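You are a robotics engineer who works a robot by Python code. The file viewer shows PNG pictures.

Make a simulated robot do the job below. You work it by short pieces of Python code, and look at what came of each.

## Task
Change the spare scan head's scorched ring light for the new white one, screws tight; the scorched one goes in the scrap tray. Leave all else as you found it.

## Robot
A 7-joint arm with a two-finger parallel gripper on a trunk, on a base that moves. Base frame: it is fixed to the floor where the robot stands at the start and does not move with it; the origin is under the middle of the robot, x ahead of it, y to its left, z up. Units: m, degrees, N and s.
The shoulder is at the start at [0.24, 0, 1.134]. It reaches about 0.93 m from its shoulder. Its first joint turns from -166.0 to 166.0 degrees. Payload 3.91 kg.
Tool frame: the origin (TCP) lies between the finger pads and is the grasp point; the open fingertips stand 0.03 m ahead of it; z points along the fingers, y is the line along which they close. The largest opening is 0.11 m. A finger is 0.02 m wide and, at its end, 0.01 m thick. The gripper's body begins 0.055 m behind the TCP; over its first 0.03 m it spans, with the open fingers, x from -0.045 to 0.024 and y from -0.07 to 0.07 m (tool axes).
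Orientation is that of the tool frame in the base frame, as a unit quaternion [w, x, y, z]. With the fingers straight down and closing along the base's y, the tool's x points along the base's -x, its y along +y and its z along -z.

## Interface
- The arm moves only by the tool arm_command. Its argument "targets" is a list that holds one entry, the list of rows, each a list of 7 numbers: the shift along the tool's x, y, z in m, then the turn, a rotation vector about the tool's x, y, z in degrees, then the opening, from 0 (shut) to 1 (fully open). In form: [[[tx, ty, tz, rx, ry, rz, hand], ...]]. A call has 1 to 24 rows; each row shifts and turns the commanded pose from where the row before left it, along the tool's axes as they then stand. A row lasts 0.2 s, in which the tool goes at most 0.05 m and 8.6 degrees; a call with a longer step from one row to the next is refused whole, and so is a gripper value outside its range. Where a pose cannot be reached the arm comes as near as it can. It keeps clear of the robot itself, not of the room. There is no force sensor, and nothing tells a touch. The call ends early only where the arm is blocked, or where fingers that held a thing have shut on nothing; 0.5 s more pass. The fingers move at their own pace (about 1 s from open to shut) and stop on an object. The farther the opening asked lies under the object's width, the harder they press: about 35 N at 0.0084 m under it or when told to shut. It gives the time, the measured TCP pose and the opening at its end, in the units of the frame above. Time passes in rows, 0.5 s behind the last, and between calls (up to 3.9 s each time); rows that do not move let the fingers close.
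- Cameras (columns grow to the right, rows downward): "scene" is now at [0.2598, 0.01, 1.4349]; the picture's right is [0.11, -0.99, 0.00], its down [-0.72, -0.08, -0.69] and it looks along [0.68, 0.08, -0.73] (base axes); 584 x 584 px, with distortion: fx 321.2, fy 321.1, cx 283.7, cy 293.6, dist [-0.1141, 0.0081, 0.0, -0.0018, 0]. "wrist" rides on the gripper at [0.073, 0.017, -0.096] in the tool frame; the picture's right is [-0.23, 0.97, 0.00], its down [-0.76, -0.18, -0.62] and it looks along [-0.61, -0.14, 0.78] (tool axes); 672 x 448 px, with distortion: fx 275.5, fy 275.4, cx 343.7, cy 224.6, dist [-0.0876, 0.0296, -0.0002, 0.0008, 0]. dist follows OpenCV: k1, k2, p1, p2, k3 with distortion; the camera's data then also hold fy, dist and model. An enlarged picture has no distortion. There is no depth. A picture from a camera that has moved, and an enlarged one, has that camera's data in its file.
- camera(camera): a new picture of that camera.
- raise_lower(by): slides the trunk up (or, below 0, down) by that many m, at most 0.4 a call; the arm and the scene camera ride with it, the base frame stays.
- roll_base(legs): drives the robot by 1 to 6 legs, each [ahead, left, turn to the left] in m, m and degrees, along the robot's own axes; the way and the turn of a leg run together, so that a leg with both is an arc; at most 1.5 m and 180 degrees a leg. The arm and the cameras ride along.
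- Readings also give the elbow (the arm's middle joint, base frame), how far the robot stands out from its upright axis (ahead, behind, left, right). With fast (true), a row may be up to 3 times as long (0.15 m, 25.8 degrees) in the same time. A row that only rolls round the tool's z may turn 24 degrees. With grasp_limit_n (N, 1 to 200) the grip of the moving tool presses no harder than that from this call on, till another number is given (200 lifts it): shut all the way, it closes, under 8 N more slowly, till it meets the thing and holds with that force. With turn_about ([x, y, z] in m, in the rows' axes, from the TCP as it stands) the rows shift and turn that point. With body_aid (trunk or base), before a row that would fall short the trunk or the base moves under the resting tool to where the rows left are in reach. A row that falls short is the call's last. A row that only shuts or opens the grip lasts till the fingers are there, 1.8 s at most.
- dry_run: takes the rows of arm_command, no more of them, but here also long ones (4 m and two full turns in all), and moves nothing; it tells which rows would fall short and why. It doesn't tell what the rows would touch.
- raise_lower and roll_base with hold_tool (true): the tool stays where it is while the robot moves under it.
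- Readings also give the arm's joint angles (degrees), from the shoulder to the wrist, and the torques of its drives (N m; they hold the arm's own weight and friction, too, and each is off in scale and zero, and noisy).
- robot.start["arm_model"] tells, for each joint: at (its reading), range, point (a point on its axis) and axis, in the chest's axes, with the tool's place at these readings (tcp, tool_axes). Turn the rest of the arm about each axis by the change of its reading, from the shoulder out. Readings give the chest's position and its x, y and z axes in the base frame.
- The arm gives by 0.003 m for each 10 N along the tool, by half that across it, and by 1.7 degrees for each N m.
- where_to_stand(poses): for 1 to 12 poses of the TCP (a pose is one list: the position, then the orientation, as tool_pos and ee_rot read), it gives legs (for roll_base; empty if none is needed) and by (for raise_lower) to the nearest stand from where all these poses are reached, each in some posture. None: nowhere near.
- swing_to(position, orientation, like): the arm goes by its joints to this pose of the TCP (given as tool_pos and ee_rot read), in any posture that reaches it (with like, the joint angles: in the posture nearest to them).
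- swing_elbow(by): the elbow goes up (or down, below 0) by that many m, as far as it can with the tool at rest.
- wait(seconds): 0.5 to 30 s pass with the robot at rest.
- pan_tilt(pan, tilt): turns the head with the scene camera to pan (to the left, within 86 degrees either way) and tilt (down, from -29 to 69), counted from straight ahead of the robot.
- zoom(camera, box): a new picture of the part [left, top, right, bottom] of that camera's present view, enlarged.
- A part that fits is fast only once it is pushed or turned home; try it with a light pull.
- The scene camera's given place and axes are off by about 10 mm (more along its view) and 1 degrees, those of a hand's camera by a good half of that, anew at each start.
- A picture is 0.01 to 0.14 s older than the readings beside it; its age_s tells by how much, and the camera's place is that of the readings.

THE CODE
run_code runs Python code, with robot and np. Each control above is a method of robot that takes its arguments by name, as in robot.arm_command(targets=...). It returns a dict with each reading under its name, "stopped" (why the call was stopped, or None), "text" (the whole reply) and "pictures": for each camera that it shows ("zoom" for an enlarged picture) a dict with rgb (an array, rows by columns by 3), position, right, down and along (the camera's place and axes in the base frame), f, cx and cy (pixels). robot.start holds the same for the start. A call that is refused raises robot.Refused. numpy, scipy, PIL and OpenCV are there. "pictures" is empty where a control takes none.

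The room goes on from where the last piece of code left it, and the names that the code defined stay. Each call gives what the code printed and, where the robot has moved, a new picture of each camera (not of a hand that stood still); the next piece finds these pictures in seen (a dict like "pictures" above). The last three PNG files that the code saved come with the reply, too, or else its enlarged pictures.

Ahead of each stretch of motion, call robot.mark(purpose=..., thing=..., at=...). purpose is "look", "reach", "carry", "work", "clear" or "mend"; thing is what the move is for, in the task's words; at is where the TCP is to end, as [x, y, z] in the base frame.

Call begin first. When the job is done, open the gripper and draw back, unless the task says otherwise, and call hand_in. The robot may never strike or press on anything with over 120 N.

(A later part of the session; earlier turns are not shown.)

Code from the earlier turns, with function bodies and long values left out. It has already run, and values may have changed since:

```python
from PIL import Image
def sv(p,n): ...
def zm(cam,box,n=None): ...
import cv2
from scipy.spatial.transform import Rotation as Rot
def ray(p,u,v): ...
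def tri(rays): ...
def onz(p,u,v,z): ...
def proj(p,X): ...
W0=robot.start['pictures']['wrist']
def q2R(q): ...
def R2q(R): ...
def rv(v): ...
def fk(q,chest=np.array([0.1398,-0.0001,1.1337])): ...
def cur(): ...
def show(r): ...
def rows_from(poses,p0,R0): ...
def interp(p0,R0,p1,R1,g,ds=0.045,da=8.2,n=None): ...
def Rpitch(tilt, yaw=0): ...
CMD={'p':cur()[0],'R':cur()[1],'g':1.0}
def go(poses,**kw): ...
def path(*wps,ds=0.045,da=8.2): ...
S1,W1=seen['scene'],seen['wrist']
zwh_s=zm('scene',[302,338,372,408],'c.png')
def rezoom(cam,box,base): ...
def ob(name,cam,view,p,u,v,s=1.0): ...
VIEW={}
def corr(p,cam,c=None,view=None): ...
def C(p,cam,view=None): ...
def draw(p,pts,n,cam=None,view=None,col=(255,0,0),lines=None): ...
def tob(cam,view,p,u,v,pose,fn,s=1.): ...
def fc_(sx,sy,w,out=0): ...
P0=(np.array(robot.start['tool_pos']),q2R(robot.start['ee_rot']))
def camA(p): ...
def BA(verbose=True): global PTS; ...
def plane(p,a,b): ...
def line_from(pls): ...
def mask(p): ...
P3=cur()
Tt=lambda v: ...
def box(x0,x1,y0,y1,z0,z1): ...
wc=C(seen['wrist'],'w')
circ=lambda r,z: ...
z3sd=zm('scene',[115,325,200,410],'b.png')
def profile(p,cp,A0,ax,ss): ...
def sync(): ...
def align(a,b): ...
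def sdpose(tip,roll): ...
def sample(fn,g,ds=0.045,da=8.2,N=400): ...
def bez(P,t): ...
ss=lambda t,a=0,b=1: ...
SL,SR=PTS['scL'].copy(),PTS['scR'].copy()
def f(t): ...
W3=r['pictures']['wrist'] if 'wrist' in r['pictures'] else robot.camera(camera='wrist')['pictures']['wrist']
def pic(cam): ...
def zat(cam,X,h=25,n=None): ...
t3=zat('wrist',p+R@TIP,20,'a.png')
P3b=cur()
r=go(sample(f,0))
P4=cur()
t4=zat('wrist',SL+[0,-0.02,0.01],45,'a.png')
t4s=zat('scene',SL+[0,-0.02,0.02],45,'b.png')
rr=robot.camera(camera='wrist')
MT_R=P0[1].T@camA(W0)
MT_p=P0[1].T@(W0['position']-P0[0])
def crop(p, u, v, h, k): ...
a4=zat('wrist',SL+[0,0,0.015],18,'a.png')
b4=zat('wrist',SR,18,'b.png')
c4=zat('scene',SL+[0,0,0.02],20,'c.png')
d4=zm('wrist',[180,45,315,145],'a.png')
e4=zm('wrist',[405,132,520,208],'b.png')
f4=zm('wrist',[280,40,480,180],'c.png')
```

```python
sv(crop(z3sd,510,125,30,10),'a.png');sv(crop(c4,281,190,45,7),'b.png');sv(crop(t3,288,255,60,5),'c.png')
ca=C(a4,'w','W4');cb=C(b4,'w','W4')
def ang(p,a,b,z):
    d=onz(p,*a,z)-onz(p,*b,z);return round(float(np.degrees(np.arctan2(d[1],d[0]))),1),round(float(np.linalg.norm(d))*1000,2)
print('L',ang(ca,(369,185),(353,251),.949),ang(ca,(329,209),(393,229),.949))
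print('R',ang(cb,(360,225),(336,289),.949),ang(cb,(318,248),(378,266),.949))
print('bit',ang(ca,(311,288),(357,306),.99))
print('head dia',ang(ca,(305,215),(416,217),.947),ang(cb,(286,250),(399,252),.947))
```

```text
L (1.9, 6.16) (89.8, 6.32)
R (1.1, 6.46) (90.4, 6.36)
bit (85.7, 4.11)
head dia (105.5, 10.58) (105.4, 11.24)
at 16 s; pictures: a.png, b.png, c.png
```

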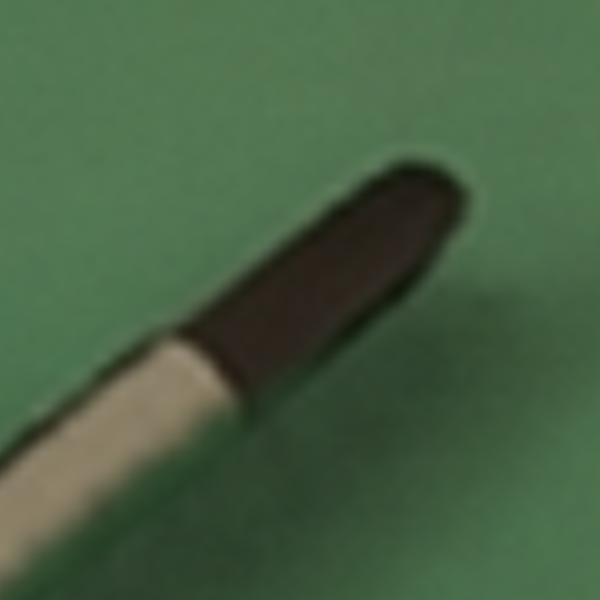

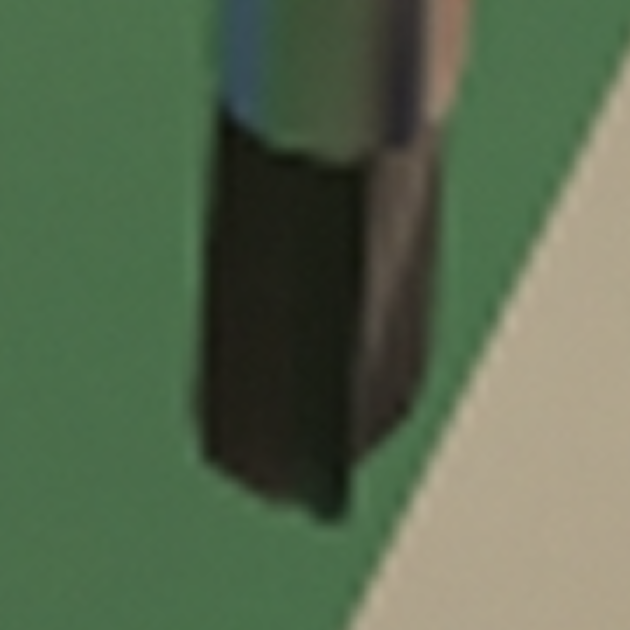

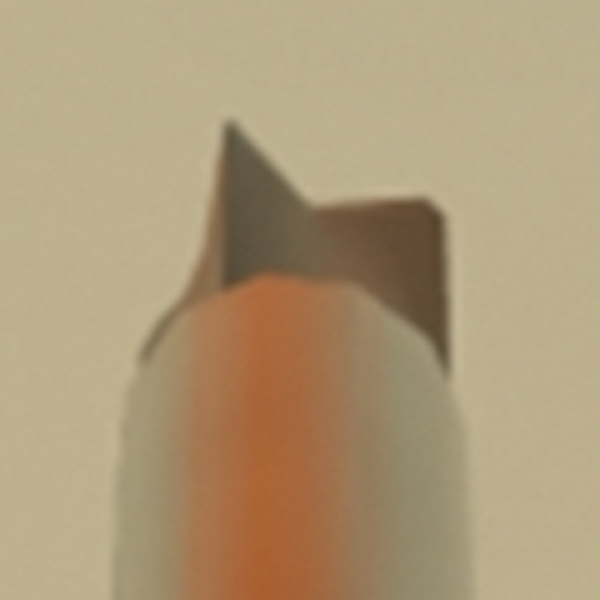

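```python
g4=zm('scene',[255,290,355,390],'a.png');h4=zm('wrist',[270,118,410,283],'b.png')
```

```text
at 16 s; pictures: a.png, b.png
```

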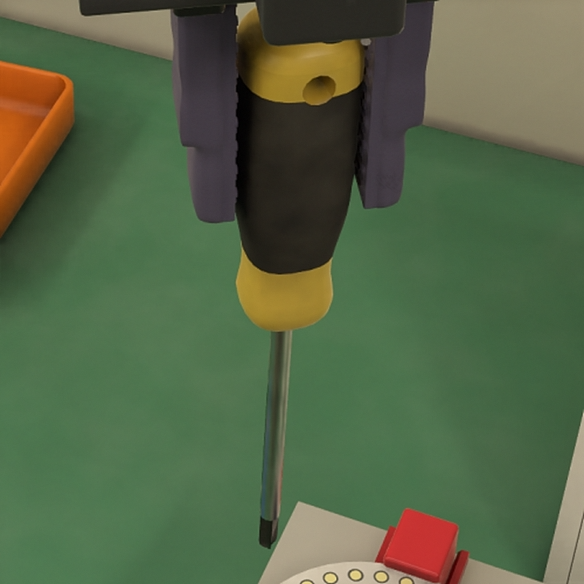

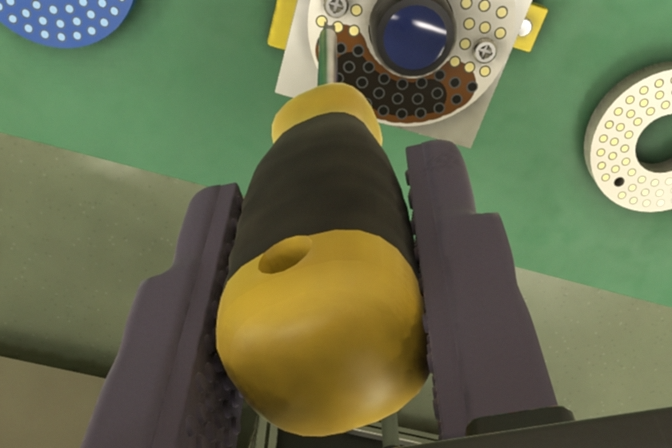

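```python
MT_p=np.array([0.0732,0.017,-0.0957]);MT_R=rv([-0.03,-0.05,-0.03])@MT_R
def toolpose(w=None,view=None):
    w=w or pic('wrist');A=camA(w);pos=np.array(w['position'])
    if view: pos=pos+A@VIEW[view][:3];A=A@rv(VIEW[view][3:])
    R=A@MT_R.T;return pos-R@MT_p,R
p,R=toolpose(a4,'W4');print('rest err',(p-CMD['p'])*1000,np.degrees(Rot.from_matrix(R@CMD['R'].T).as_rotvec()))
cs4=C(c4,'s','S4')
b,e=tri([ray(ca,324,319),ray(cs4,280,209)]);print(b,e,R.T@(b-p))
b2,e=tri([ray(ca,324,360),ray(cs4,283.3,157)]);print('band',b2,e,R.T@(b2-p))
ch,cg=C(h4,'w','W4'),C(g4,'s','S4')
b3,e=tri([ray(ch,322,333),ray(cg,301,58)]);print('butt ball',b3,e,R.T@(b3-p))
b4_,e=tri([ray(ch,327,136),ray(cg,284,290)]);print('neck',b4_,e,R.T@(b4_-p))
TIP=R.T@(b-p);AXT=R.T@(b-b3);AXT/=np.linalg.norm(AXT);print(AXT)
SL,SR=PTS['scL'].copy(),PTS['scR'].copy()
```

```text
rest err [-1.8063  0.645  -0.7877] [ 0.0156 -0.0718 -0.129 ]
[0.6171 0.1662 0.9913] [0.00011334492878703379, 0.00011334492878702735] [-0.0115 -0.0063  0.1741]
band [0.6173 0.1661 1.0046] [0.00011491108092037767, 0.0001149110809203036] [-0.0104 -0.0057  0.1608]
butt ball [0.6171 0.1639 1.1813] [0.001029753315716145, 0.0010297533157161563] [ 0.0031  0.0018 -0.0152]
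neck [0.6176 0.165  1.0996] [0.00035646858256245897, 0.0003564685825624465] [-0.0027 -0.0015  0.0663]
[-0.0765 -0.0426  0.9962]
at 16 s; pictures: none, as the robot has not moved
```

```python
OFF=np.array([0.0012,-0.0004,0.0005])
SDS={'tip':CMD['p']+CMD['R']@TIP,'roll':150.}
def sdpath(*wps,da=8.2,ds=0.02):
    out=[];t0,r0=SDS['tip'],SDS['roll']
    for w in wps:
        t1,r1=np.array(w[0],float),w[1]
        n=max(w[2] if len(w)>2 else 1,int(np.ceil(abs(r1-r0)/da-1e-6)),int(np.ceil(np.linalg.norm(t1-t0)/ds)))
        out+=[(*sdpose(t0+(t1-t0)*k/n,r0+(r1-r0)*k/n),0.) for k in range(1,n+1)]
        t0,r0=t1,r1
    SDS['tip'],SDS['roll']=t0,r0
    return out
def mk(purpose,thing,poses): robot.mark(purpose=purpose,thing=thing,at=[float(x) for x in poses[-1][0]]);return poses
r=go(mk('reach','left screw',sdpath((SL+OFF+[0,0,0.010],191,6),(SL+OFF+[0,0,0.006],191,2))))
def look(S,h=16):
    global za,zc
    p,R=toolpose();t=p+R@TIP;print('kin tip-S',(t-S)*1000,'cmd',(SDS['tip']-S)*1000)
    za=zat('wrist',S,h,'a.png');zc=zat('scene',S+[0,0,0.005],h-4,'b.png')
    print('pred w',proj(C(za,'w'),S),proj(C(za,'w'),t),'s',proj(C(zc,'s'),S),proj(C(zc,'s'),t))
look(SL)
```

```text
stopped None; clock 17.9; tool_pos [0.6183, 0.1635, 1.13]; ee_rot [0.026, 0.994, -0.095, 0.036]; width 0.0336; joint angles [38.4, 115.0, -73.5, 114.2, -64.9, 96.2, 91.0]; joint torques [0.76, 10.08, 7.61, -2.51, -0.15, -0.15, -0.06]; elbow [0.5122, -0.1703, 1.2986]; chest position [0.1397, -0.0003, 1.1332]; 
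err mm [ 1.5506 -0.8273 -0.0165] deg [-0.1318  0.021   0.0762]
kin tip-S [ 1.4471 -1.3082  6.3517] cmd [ 1.2 -0.4  6.5]
pred w [343.3919 236.9797] [351.035  233.1514] s [299.7104 314.9673] [310.5381 288.678 ]
at 18 s; pictures: scene, wrist, a.png, b.png
```

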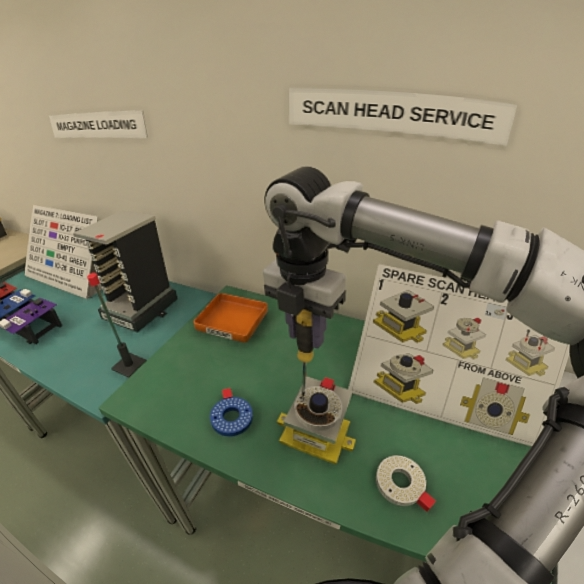

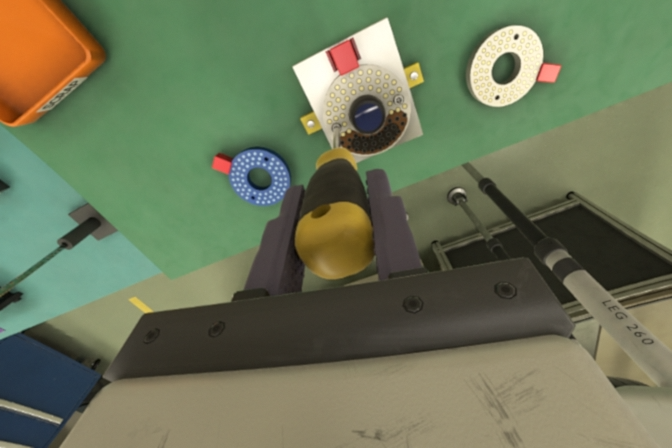

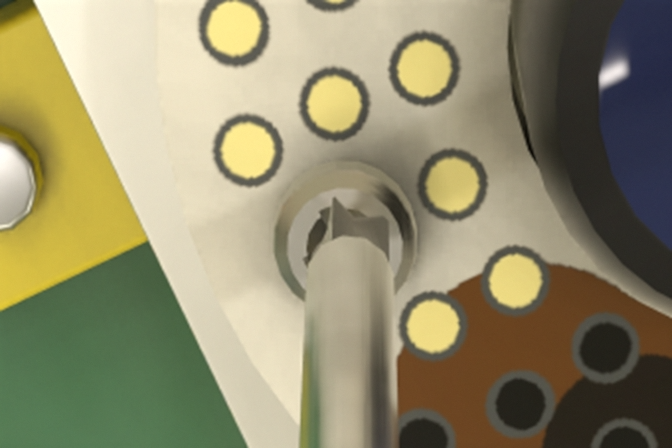

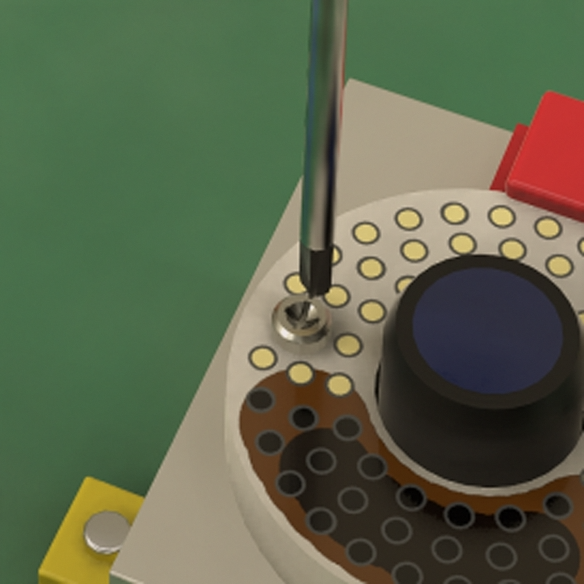

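```python
def rel(ws,wt,s_s,s_t):
    a,c=C(za,'w'),C(zc,'s');S,e1=tri([ray(a,*ws),ray(c,*s_s)]);T,e2=tri([ray(a,*wt),ray(c,*s_t)])
    print('S',S,'tip-S mm',(T-S)*1000,np.array([e1[0],e2[0]])*1000);return T-S
d=rel((346,240),(351,234),(301,315),(315,287))
sv(crop(zc,305,295,60,5),'b.png')
```

```text
S [0.617  0.163  0.9493] tip-S mm [ 1.7879 -1.4935  6.6427] [0.0898 0.3596]
at 18 s; pictures: b.png
```

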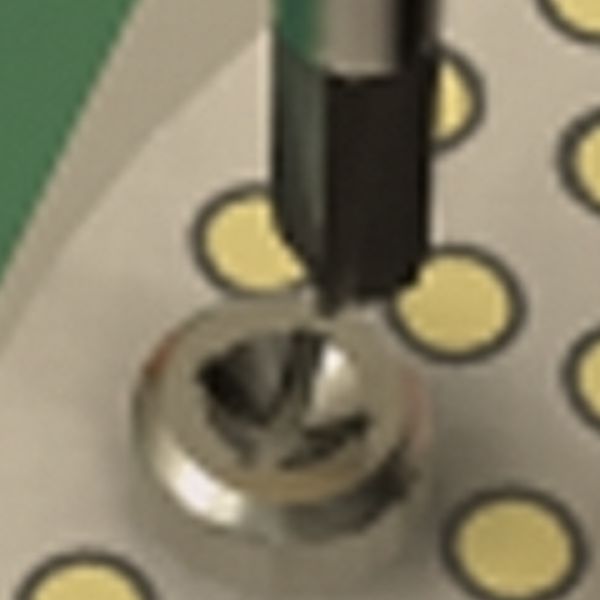

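```python
OFF=np.array([-0.0003,0.0008,0])
r=go(mk('reach','left screw',sdpath((SL+OFF+[0,0,0.004],191,2),(SL+OFF+[0,0,-0.002],191,3))))
look(SL);sv(crop(zc,300,300,60,5),'b.png')
```

```text
stopped None; clock 19.2; tool_pos [0.6153, 0.1658, 1.1233]; ee_rot [0.026, 0.994, -0.095, 0.036]; width 0.0334; joint angles [38.1, 114.7, -74.1, 114.9, -65.4, 95.4, 91.6]; joint torques [-0.21, 9.78, 5.75, -1.45, 0.02, -0.21, 0.06]; elbow [0.5157, -0.1723, 1.2926]; chest position [0.1393, -0.0004, 1.1334]; 
err mm [0.0506 0.2727 1.7835] deg [-0.1318  0.021   0.0762]
kin tip-S [-1.3247  1.6231  0.4837] cmd [-0.3  0.8 -2. ]
pred w [349.7418 233.0504] [337.4781 260.8792] s [299.6242 315.5851] [288.6135 316.5268]
at 19 s; pictures: scene, wrist, a.png, b.png
```

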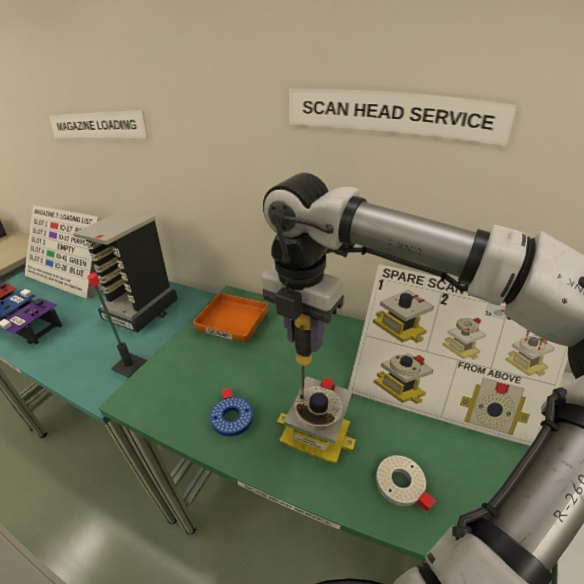

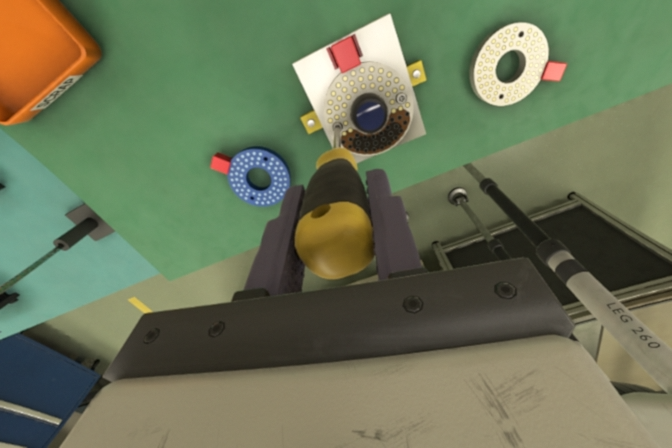

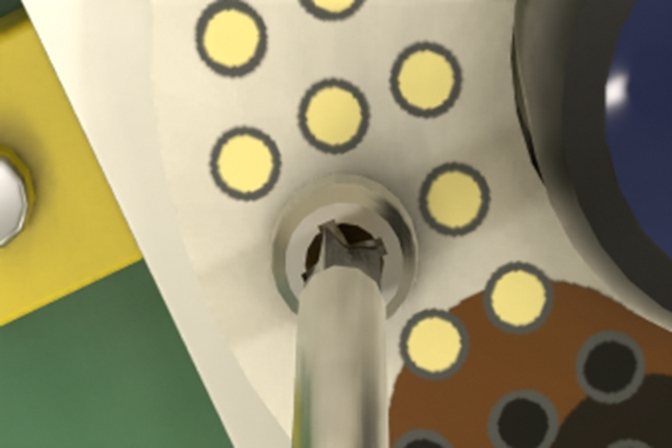

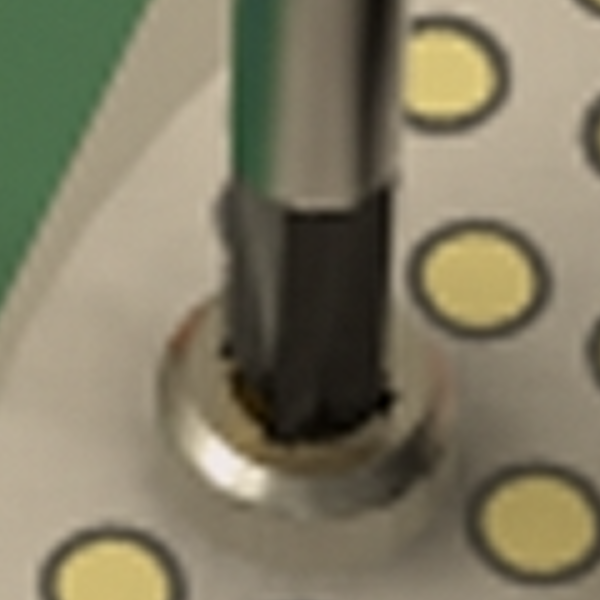

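```python
OFF=np.array([0.0,0.0004,0])
r=go(mk('work','left screw',sdpath((SL+OFF+[0,0,-0.0045],191,2),(SL+OFF+[0,0,-0.0045],126))))
look(SL);sv(crop(zc,300,300,60,5),'b.png')
```

```text
stopped None; clock 21.7; tool_pos [0.615, 0.1626, 1.124]; ee_rot [-0.004, 0.891, 0.452, 0.046]; width 0.033; joint angles [38.6, 104.6, -67.8, 117.0, -70.6, 99.0, 29.2]; joint torques [1.7, 8.64, 3.2, -0.85, -0.47, 0.36, -0.08]; elbow [0.531, -0.1877, 1.2369]; chest position [0.1391, -0.0001, 1.1352]; 
err mm [-0.116  -0.1915  4.9835] deg [ 0.6937  0.0694 -0.1742]
kin tip-S [-1.0802  1.2476 -0.86  ] cmd [ 0.   0.4 -4.5]
pred w [346.0982 235.8591] [323.835  233.1514] s [300.2658 315.582 ] [291.4889 320.907 ]
at 22 s; pictures: scene, wrist, a.png, b.png
```

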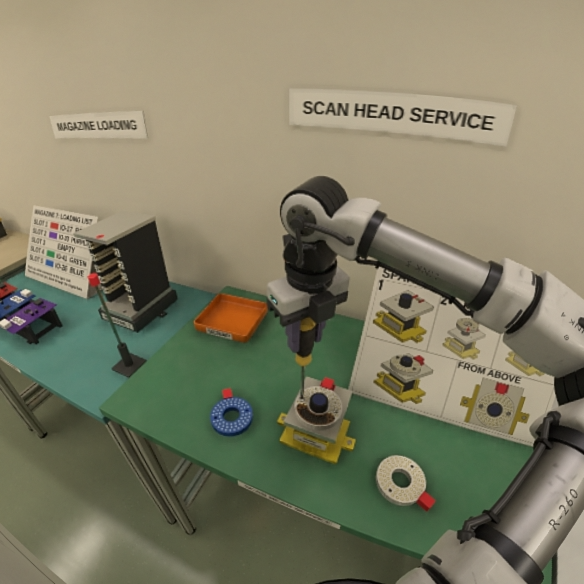

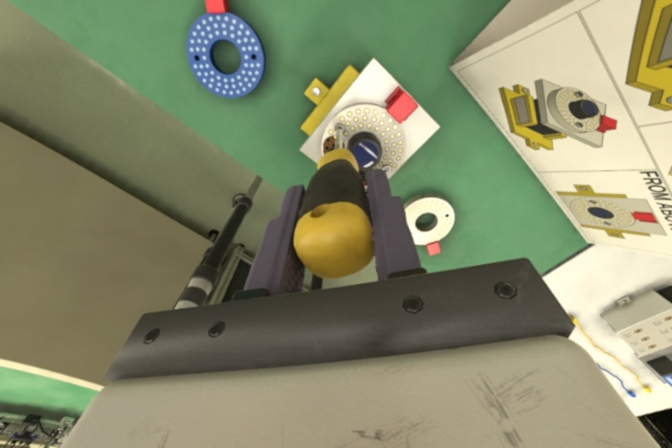

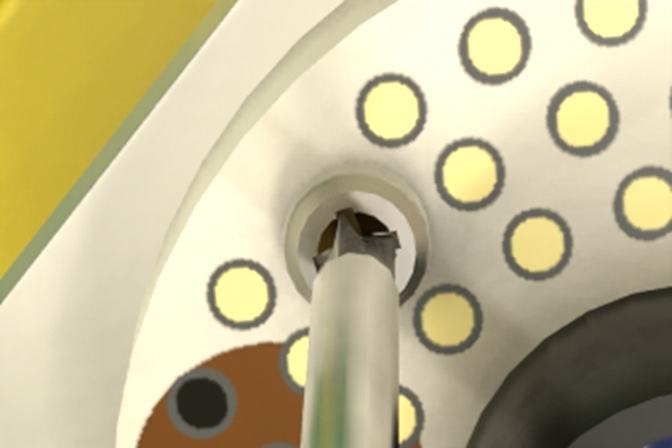

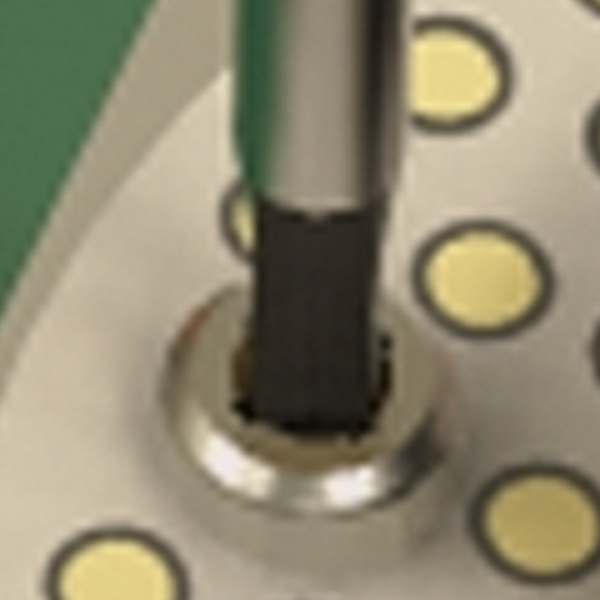

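```python
BALL=np.array([0.0031,0.0008,-0.0152])
def settip(z,u,v,zt=None):
    global TIP,AXT
    p,R=toolpose(z);o,d=ray(C(z,'w'),u,v);o=R.T@(o-p);d=R.T@d
    TIP=o+d*((zt or TIP[2])-o[2])/d[2];AXT=TIP-BALL;AXT/=np.linalg.norm(AXT);print('TIP',TIP)
settip(za,355,248)
OFF=np.array([0.0,0.0003,0])
r=go(mk('work','left screw',sdpath((SL+OFF+[0,0,-0.002],126-196,24),da=8.4)))
print([l for l in r['text'].split('\n') if 'allow' in l])
look(SL);sv(crop(zc,300,300,60,5),'b.png')
```

```text
TIP [-0.0131 -0.0043  0.1741]
stopped None; clock 27.0; tool_pos [0.6196, 0.1657, 1.1244]; ee_rot [-0.045, -0.571, 0.82, -0.015]; width 0.0329; joint angles [32.6, 104.2, -70.2, 109.5, -66.6, 107.9, -167.0]; joint torques [0.5, 10.62, 6.56, -0.62, 0.01, -0.58, 0.01]; elbow [0.5491, -0.1567, 1.2356]; chest position [0.1402, 0.0, 1.134]; 
err mm [1.4542 0.6285 2.827 ] deg [-0.3083  0.1159 -0.2935]
["joints allow a turn about the tool's z of: [350.0, 0.0]"]
kin tip-S [0.8756 0.3554 0.2447] cmd [ 0.   0.3 -2. ]
pred w [347.9032 236.3097] [340.8 248. ] s [299.1195 317.1023] [299.0572 311.8265]
at 27 s; pictures: scene, wrist, a.png, b.png
```

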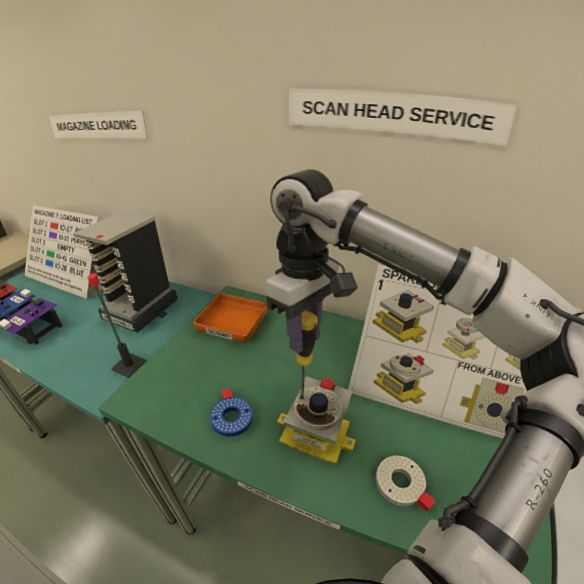

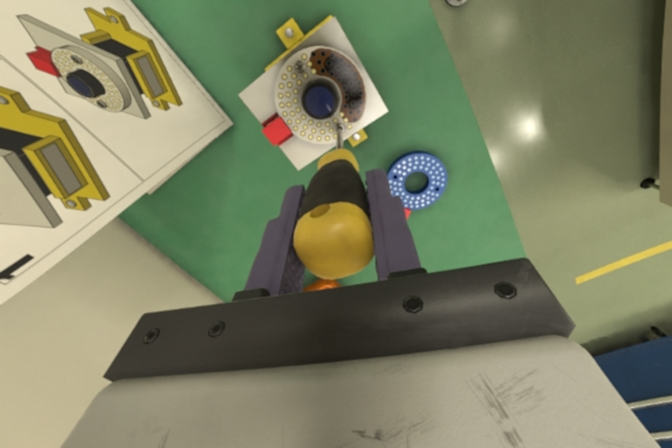

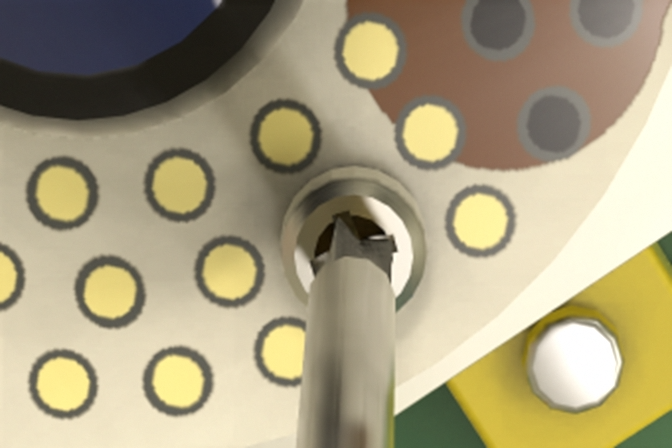

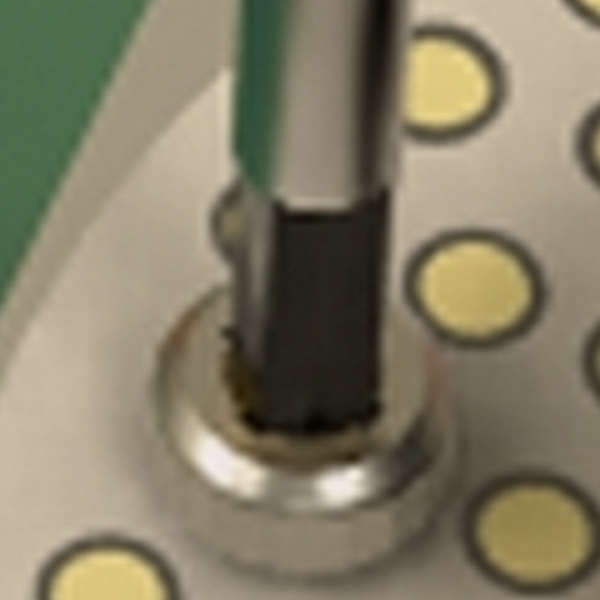

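```python
Z=lambda mm:np.array([0,0,mm/1000.])
h=0.7
r=go(mk('work','left screw',sdpath((SL+OFF+Z(h+6),-70,2),(SL+OFF+Z(h+6),200),(SL+OFF+Z(h+4),200,1),da=22.5)),fast=True)
look(SL+Z(h));sv(crop(zc,300,300,60,5),'b.png')
```

```text
stopped None; clock 30.5; tool_pos [0.6162, 0.1648, 1.1294]; ee_rot [0.023, 0.984, -0.173, 0.04]; width 0.0329; joint angles [37.4, 112.7, -72.3, 114.6, -66.6, 98.2, 101.4]; joint torques [0.46, 10.45, 7.44, -2.24, -0.15, -0.16, -0.06]; elbow [0.5211, -0.1731, 1.2823]; chest position [0.1405, 0.0002, 1.1339]; 
err mm [0.5862 0.3009 1.127 ] deg [-0.2821  0.0098  0.0468]
kin tip-S [-1.0617  0.0812  3.1348] cmd [0.  0.3 4. ]
pred w [348.3275 238.2093] [354.9602 261.5884] s [299.7274 314.6146] [297.713  307.9357]
at 31 s; pictures: scene, wrist, a.png, b.png
```

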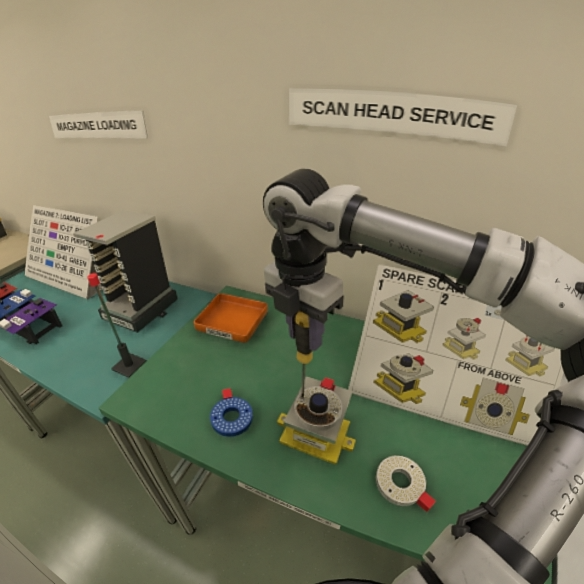

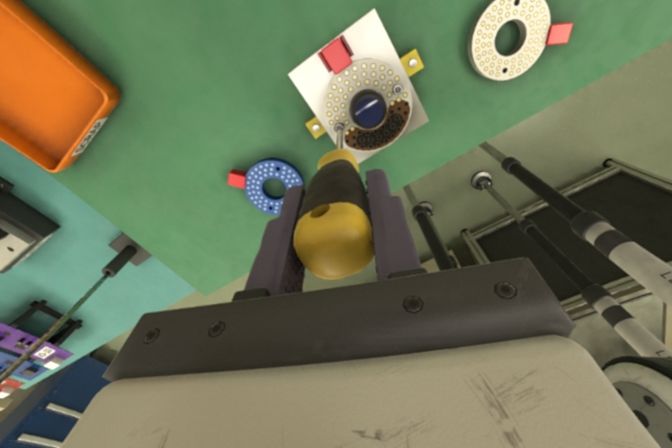

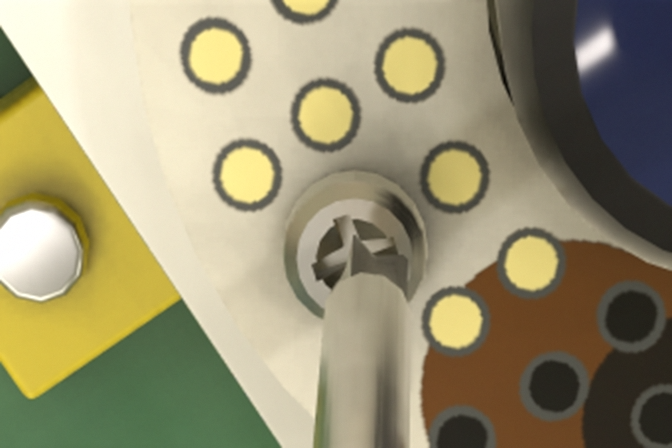

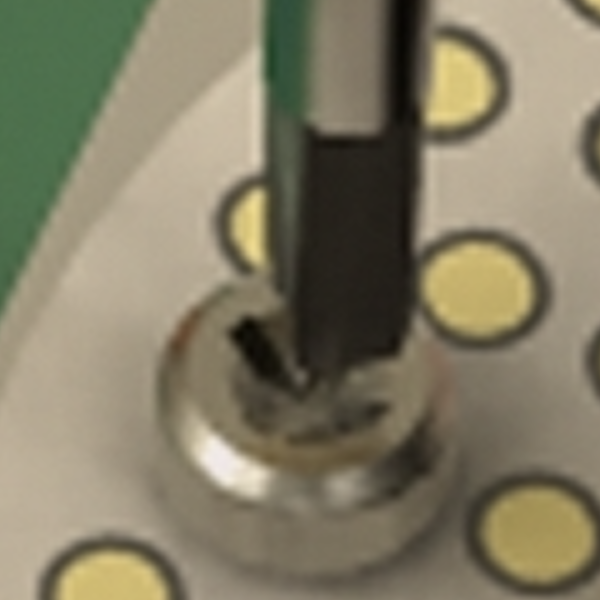

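```python
settip(za,366,265)
WB=[315,113,363,145]
def sbox(S):
    u,v=proj(C(pic('scene'),'s'),S);u,v=int(round(u)),int(round(v));return [u-12,v-14,u+12,v+10]
TILES=[]
def snap(S,label=''):
    global za,zc
    za=zm('wrist',WB);zc=zm('scene',SB)
    a=crop(za,352,245,100,1.2)['rgb'];c=crop(zc,295,300,48,2.5)['rgb']
    t=np.vstack([a,c]).copy();cv2.putText(t,label,(3,15),0,0.5,(255,0,0),1);TILES.append(t)
def mosaic(n='a.png'):
    Image.fromarray(np.hstack(TILES[-6:])).save(n)
    if len(TILES)>6: Image.fromarray(np.hstack(TILES[:-6][-6:])).save('a0.png')
    TILES.clear()
def goq(poses,**kw):
    import io,contextlib
    with contextlib.redirect_stdout(io.StringIO()): r=go(poses,**kw)
    p,R=cur();print(r['clock'],r['stopped'],'w',r['width'],'err',((p-CMD['p'])*1000).round(1),'J6,7',r['joint angles'][5:],'tq',r['joint torques'],'elb',r['elbow'][2])
    if r['stopped']: raise RuntimeError(r['text'])
    return r
SB=sbox(SL);PIT=0.7
def seat(S,h,roll,press=2.5): return sdpath((S+OFF+Z(h+1.5),roll,1),(S+OFF+Z(h-press),roll,2))
r=goq(mk('work','left screw',seat(SL,h,200)+sdpath((SL+OFF+Z(h+PIT-2.5),-70),da=18)),fast=True);h+=PIT;snap(SL,'end2')
r=goq(mk('work','left screw',sdpath((SL+OFF+Z(h+6),-70,2),(SL+OFF+Z(h+6),200),(SL+OFF+Z(h+4),200,1),da=22.5)+seat(SL,h,200)),fast=True);snap(SL,'seat3')
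r=goq(mk('work','left screw',sdpath((SL+OFF+Z(h+PIT-2.5),-70),da=18)),fast=True);h+=PIT;snap(SL,'end3')
mosaic()
```

```text
TIP [-0.0135 -0.0035  0.1741]
34.6 None w 0.0329 err [0.5 1.  2.5] J6,7 [106.3, -167.8] tq [0.6, 11.03, 5.77, -0.61, 0.07, -0.28, -0.04] elb 1.2444
38.5 None w 0.0329 err [0.8 0.3 2.5] J6,7 [96.0, 100.9] tq [0.57, 9.03, 4.64, -1.28, -0.03, -0.2, 0.0] elb 1.2876
42.0 None w 0.0329 err [-0.7 -0.2  1.8] J6,7 [108.6, -166.7] tq [0.22, 10.72, 5.17, -0.94, -0.06, -0.1, -0.06] elb 1.2314
at 42 s; pictures: scene, wrist, a.png
```

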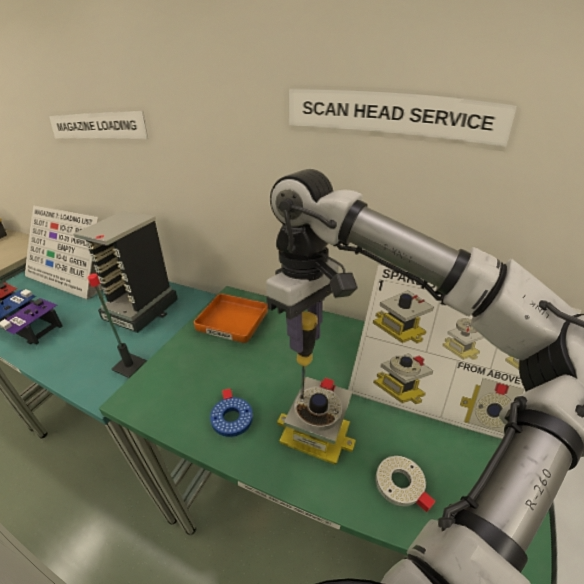

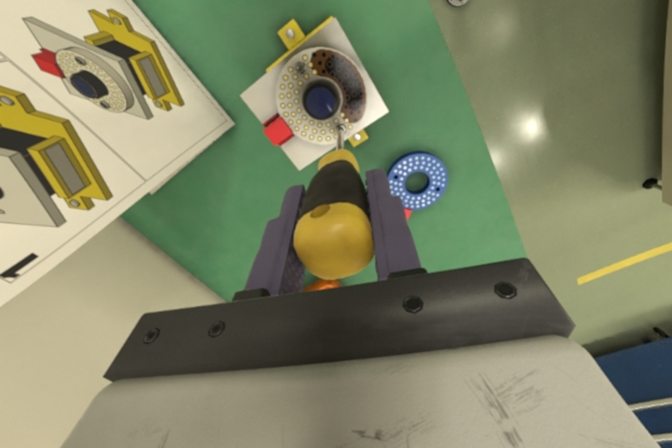

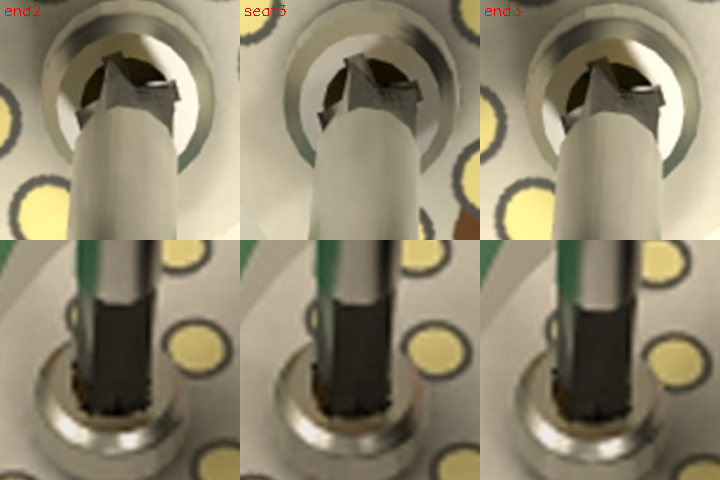

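```python
def canon(z,S,half=0.022,res=0.0001):
    c=C(z,'s');d=S-c['position'];d/=np.linalg.norm(d);ex=np.cross(d,[0,0,1]);ex/=np.linalg.norm(ex);ey=np.cross(d,ex)
    n=int(round(2*half/res));src=np.float32([proj(c,S+ex*a*half+ey*b*half) for a,b in((-1,-1),(1,-1),(1,1),(-1,1))])
    H=cv2.getPerspectiveTransform(src,np.float32([(0,0),(n,0),(n,n),(0,n)]))
    return cv2.warpPerspective(z['rgb'],H,(n,n),flags=cv2.INTER_CUBIC),ey
def match(im,ref,box,sx,sy0,sy1):
    x0,y0,x1,y1=box;g=lambda a:cv2.GaussianBlur(a,(0,0),2).astype(np.float32)
    R=cv2.matchTemplate(g(im)[y0+sy0:y1+sy1,x0-sx:x1+sx],g(ref)[y0:y1,x0:x1],cv2.TM_CCOEFF_NORMED)
    _,m,_,l=cv2.minMaxLoc(R);return np.array([l[0]-sx,l[1]+sy0]),m
REF={'L':canon(c4,SL)[0]}
zR=zm('scene',sbox(SR));REF['R']=canon(zR,SR)[0]
def height(key,z=None):
    S={'L':SL,'R':SR}[key];im,ey=canon(z or zc,S)
    a,m1=match(im,REF[key],(130,300,340,385),30,-30,30);b,m2=match(im,REF[key],(170,243,270,272),30,-110,30)
    d=b-a;return round(float(d[1]*0.1/ey[2]),2),int(d[0]),round(m1,2),round(m2,2)
print(height('L'))
Image.fromarray(np.hstack([REF['L'],canon(zc,SL)[0],REF['R']])).save('b.png')
def back(S,h,r0,r1): return sdpath((S+OFF+Z(h+6),r0,2),(S+OFF+Z(h+6),r1),(S+OFF+Z(h+4),r1,1),da=22.5)
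for k in (4,5):
    r=goq(mk('work','left screw',back(SL,h,-70,200)+seat(SL,h,200)),fast=True);snap(SL,'seat%d'%k)
    r=goq(mk('work','left screw',sdpath((SL+OFF+Z(h+PIT-2.5),-70),da=18)),fast=True);h+=PIT;snap(SL,'end%d'%k);print(h,height('L'))
mosaic()
```

```text
(1.99, 0, 0.99, 0.95)
46.0 None w 0.0327 err [ 0.2 -0.6  2.8] J6,7 [97.9, 101.8] tq [0.51, 9.47, 5.26, -0.87, 0.28, -0.31, 0.05] elb 1.2788
49.5 None w 0.0327 err [0.6 0.5 1.7] J6,7 [106.6, -167.7] tq [0.46, 9.19, 4.83, -0.24, 0.15, -0.59, -0.03] elb 1.2446
2.8 (2.82, 1, 0.99, 0.94)
53.7 None w 0.0327 err [0.6 1.9 3. ] J6,7 [96.2, 101.4] tq [0.85, 8.29, 5.22, -1.08, 0.26, -0.37, -0.05] elb 1.2915
57.2 None w 0.0327 err [-0.5  0.7  2.9] J6,7 [108.2, -166.8] tq [-0.28, 9.48, 4.93, -0.57, -0.26, -1.01, -0.05] elb 1.2332
3.5 (3.48, 0, 0.99, 0.95)
at 57 s; pictures: scene, wrist, b.png, a.png
```

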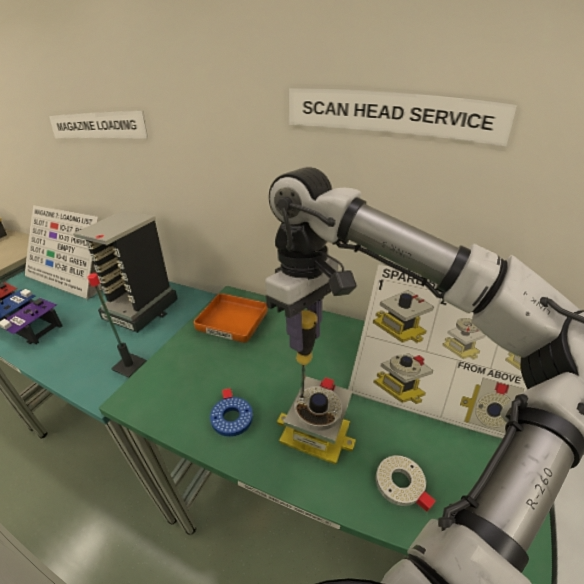

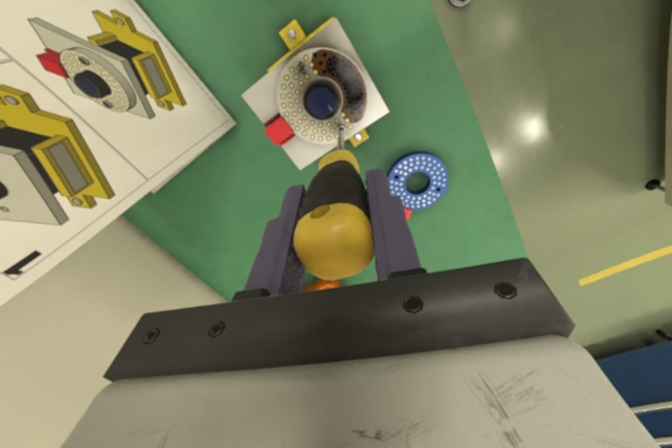

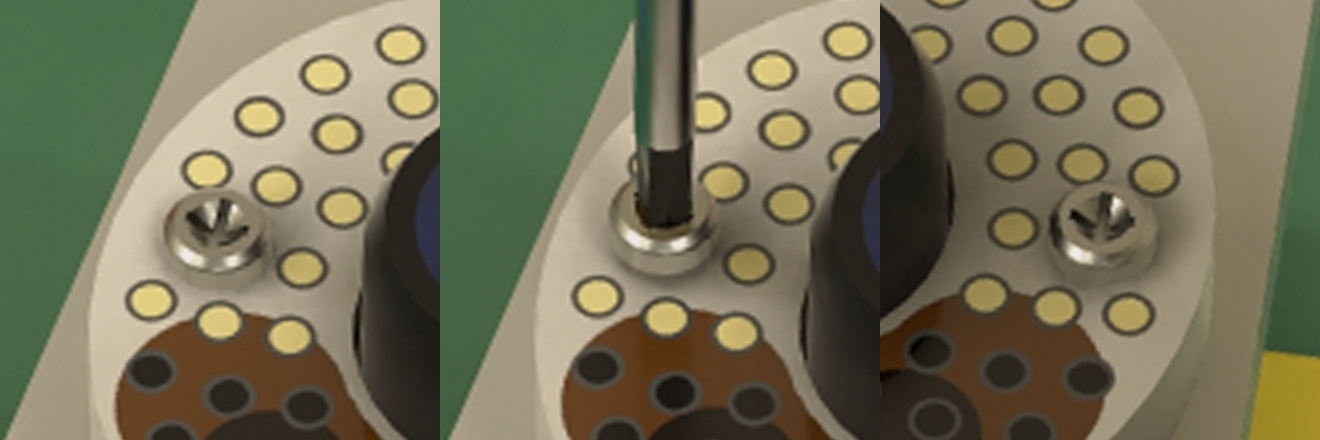

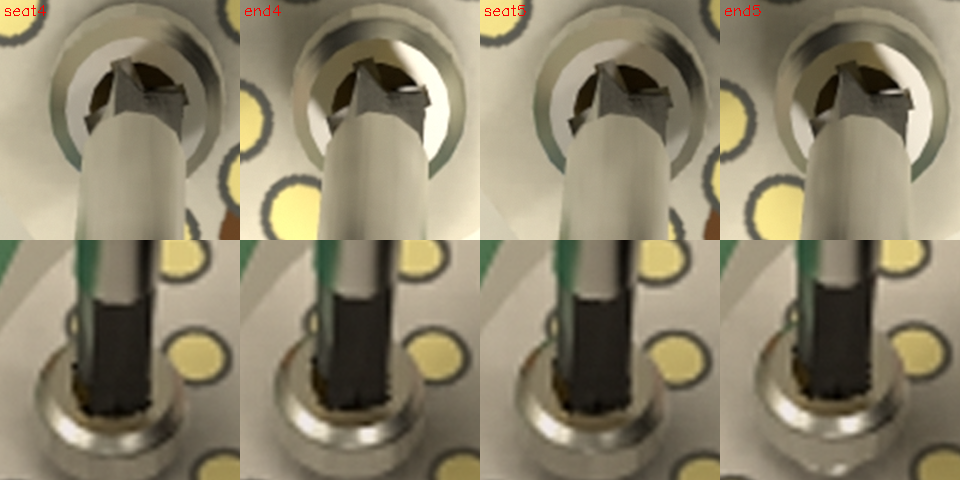

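```python
settip(za,369,235)
def unscrew(key,S,thing,k0,kmax,r0=-70,r1=200):
    global h
    for k in range(k0,kmax+1):
        r=goq(mk('work',thing,back(S,h,r0,r1)+seat(S,h,r1)),fast=True);snap(S,'seat%d'%k)
        r=goq(mk('work',thing,sdpath((S+OFF+Z(h+PIT-2.5),r0),da=18)),fast=True);snap(S,'end%d'%k);m=height(key);print(k,m)
        dh=m[0]-h;h=m[0]
        if dh<0.42 or dh>1.2 or m[3]<0.8: print('stop',dh);break
    mosaic()
h=3.48
unscrew('L',SL,'left screw',6,8)
```

```text
TIP [-0.0147 -0.0025  0.1741]
61.0 None w 0.0327 err [-0.1  1.1  2.1] J6,7 [97.9, 102.1] tq [-0.24, 8.38, 4.74, -1.87, -0.18, -0.55, -0.03] elb 1.2787
64.4 None w 0.0327 err [0.2 0.9 2.8] J6,7 [107.2, -167.5] tq [-0.09, 9.3, 4.67, -0.62, -0.06, -0.62, -0.05] elb 1.246
6 (4.31, 0, 0.99, 0.95)
68.2 None w 0.0327 err [-0.1  0.6  3.5] J6,7 [95.7, 101.0] tq [0.67, 8.66, 3.98, -0.87, -0.02, -0.46, 0.05] elb 1.2904
71.7 None w 0.0327 err [-0.4  0.7  1.9] J6,7 [108.7, -166.4] tq [0.23, 8.9, 3.99, -0.18, 0.16, -0.56, -0.05] elb 1.2356
7 (5.14, -2, 0.99, 0.94)
75.6 None w 0.0327 err [-1.3  0.5  3. ] J6,7 [97.8, 102.0] tq [0.38, 8.33, 3.36, -0.18, 0.17, -0.44, 0.04] elb 1.2796
79.0 None w 0.0327 err [-0.7 -0.3  1.3] J6,7 [107.5, -167.1] tq [0.57, 9.41, 5.05, -0.39, -0.14, -0.61, -0.05] elb 1.2412
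8 (5.14, -3, 0.99, 0.93)
stop 0.0
at 79 s; pictures: scene, wrist, a.png
```

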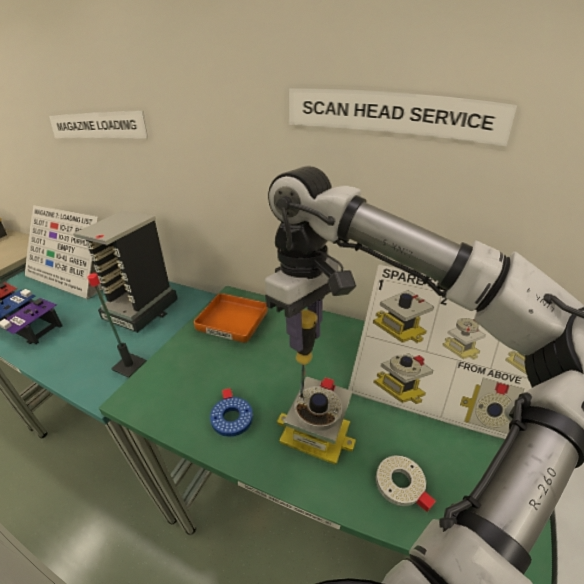

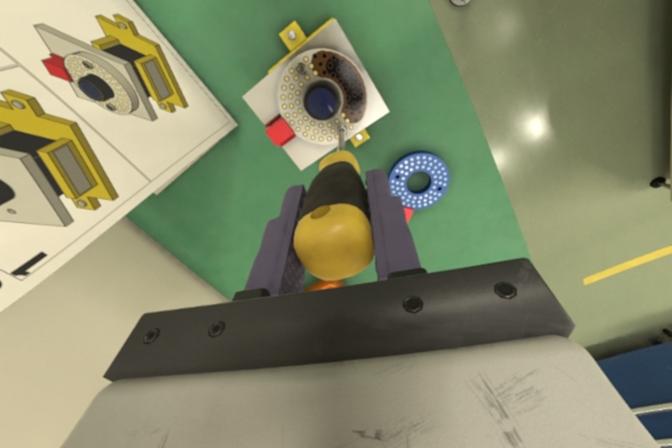

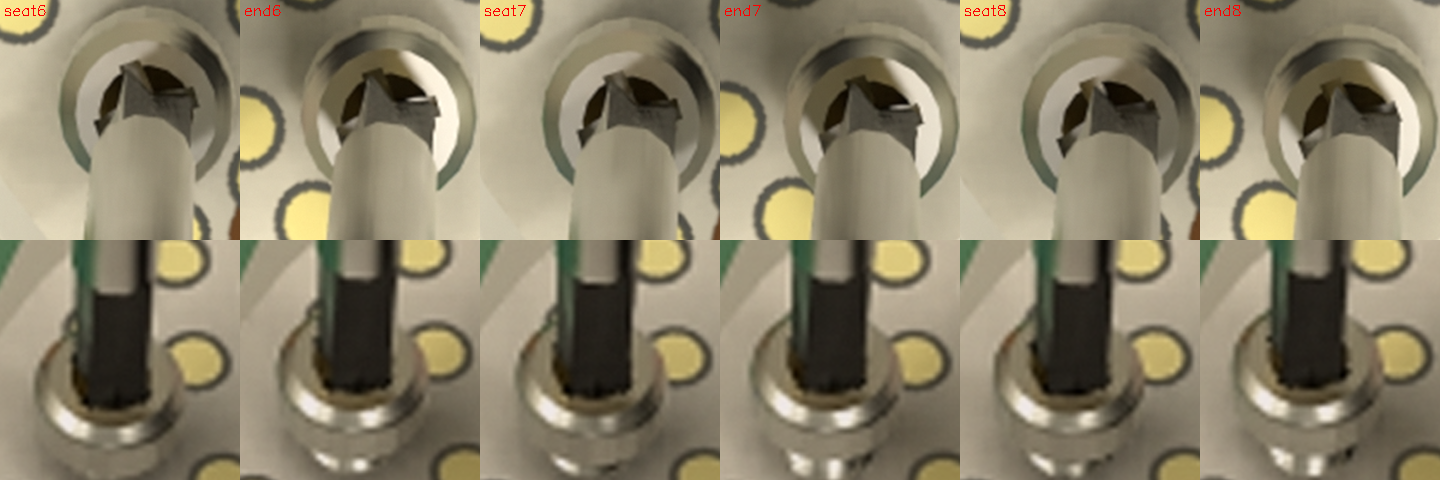

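```python
hL=h
r=goq(mk('clear','left screw',sdpath((SL+OFF+Z(h+6),-70,2),(SL+OFF+Z(h+18),-54,2))))
a5=zat('wrist',(SL+SR)/2,42,'a.png');c5=zat('scene',(SL+SR)/2,32,'b.png')
```

```text
80.2 None w 0.0327 err [-0.1 -0.4 -2.9] J6,7 [106.6, -153.3] tq [0.25, 11.78, 7.72, -2.04, 0.13, -0.08, -0.04] elb 1.258
at 80 s; pictures: scene, wrist, a.png, b.png
```

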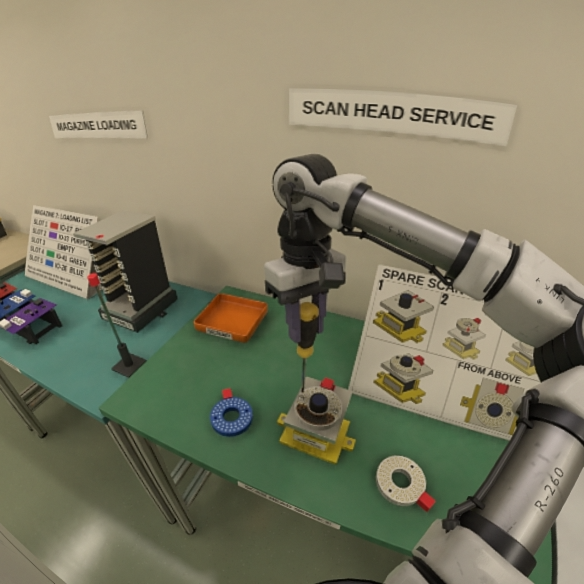

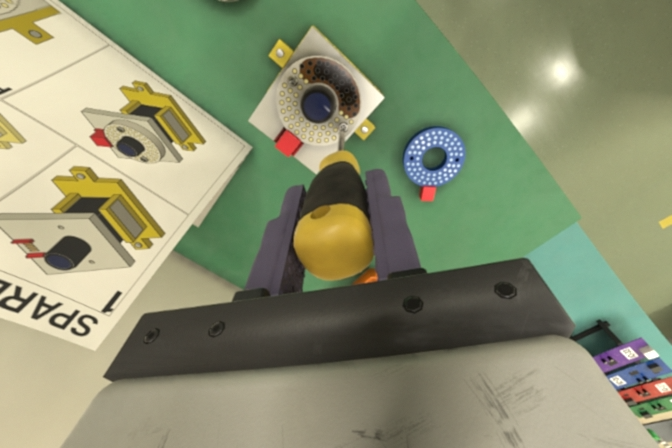

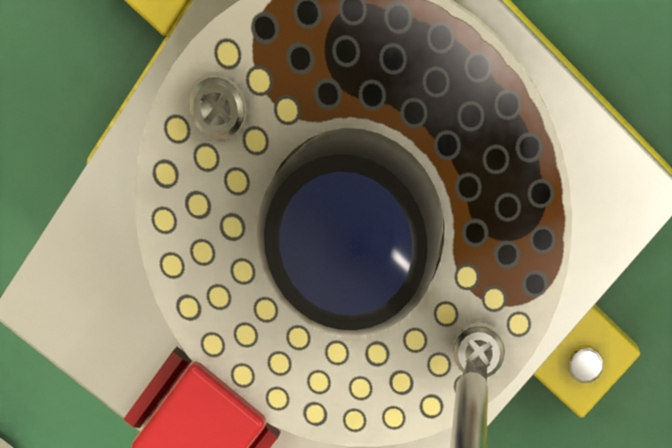

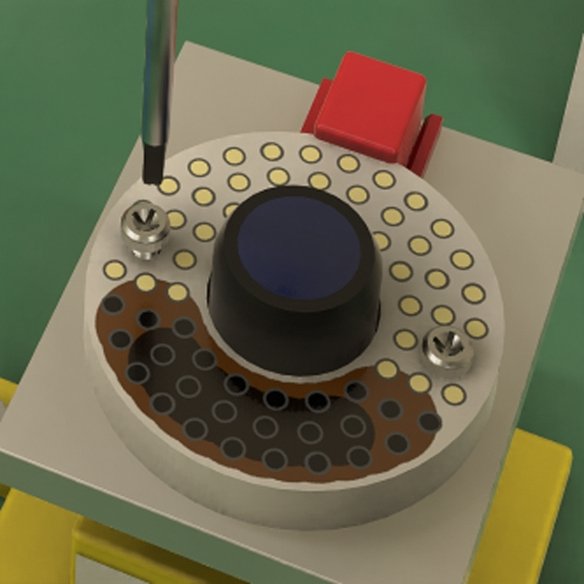

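```python
c_=C(a5,'w');print(ang(c_,(469,339),(492,363),.954),ang(c_,(468,365),(491,339),.954))
mid=(SL+SR)/2
r=goq(mk('reach','right screw',sdpath((SL+[0,-0.008,0.028],-10),(SR+[0,0.008,0.028],125),(SR+OFF+Z(14),180),(SR+OFF+Z(5),191,2),da=22.5)),fast=True)
SB=sbox(SR);look(SR);sv(crop(zc,300,300,60,5),'b.png')
```

```text
(-94.4, 6.85) (-1.6, 7.17)
83.2 None w 0.0326 err [-0.  -1.1 -3.5] J6,7 [95.7, 85.3] tq [0.37, 10.07, 7.01, -2.44, 0.02, -0.03, -0.07] elb 1.2795
kin tip-S [-0.6253 -0.2653  1.8705] cmd [0.  0.3 5. ]
pred w [348.4925 236.4748] [354.8 249.1] s [290.8938 315.2316] [292.3929 312.0518]
at 83 s; pictures: scene, wrist, a.png, b.png
```

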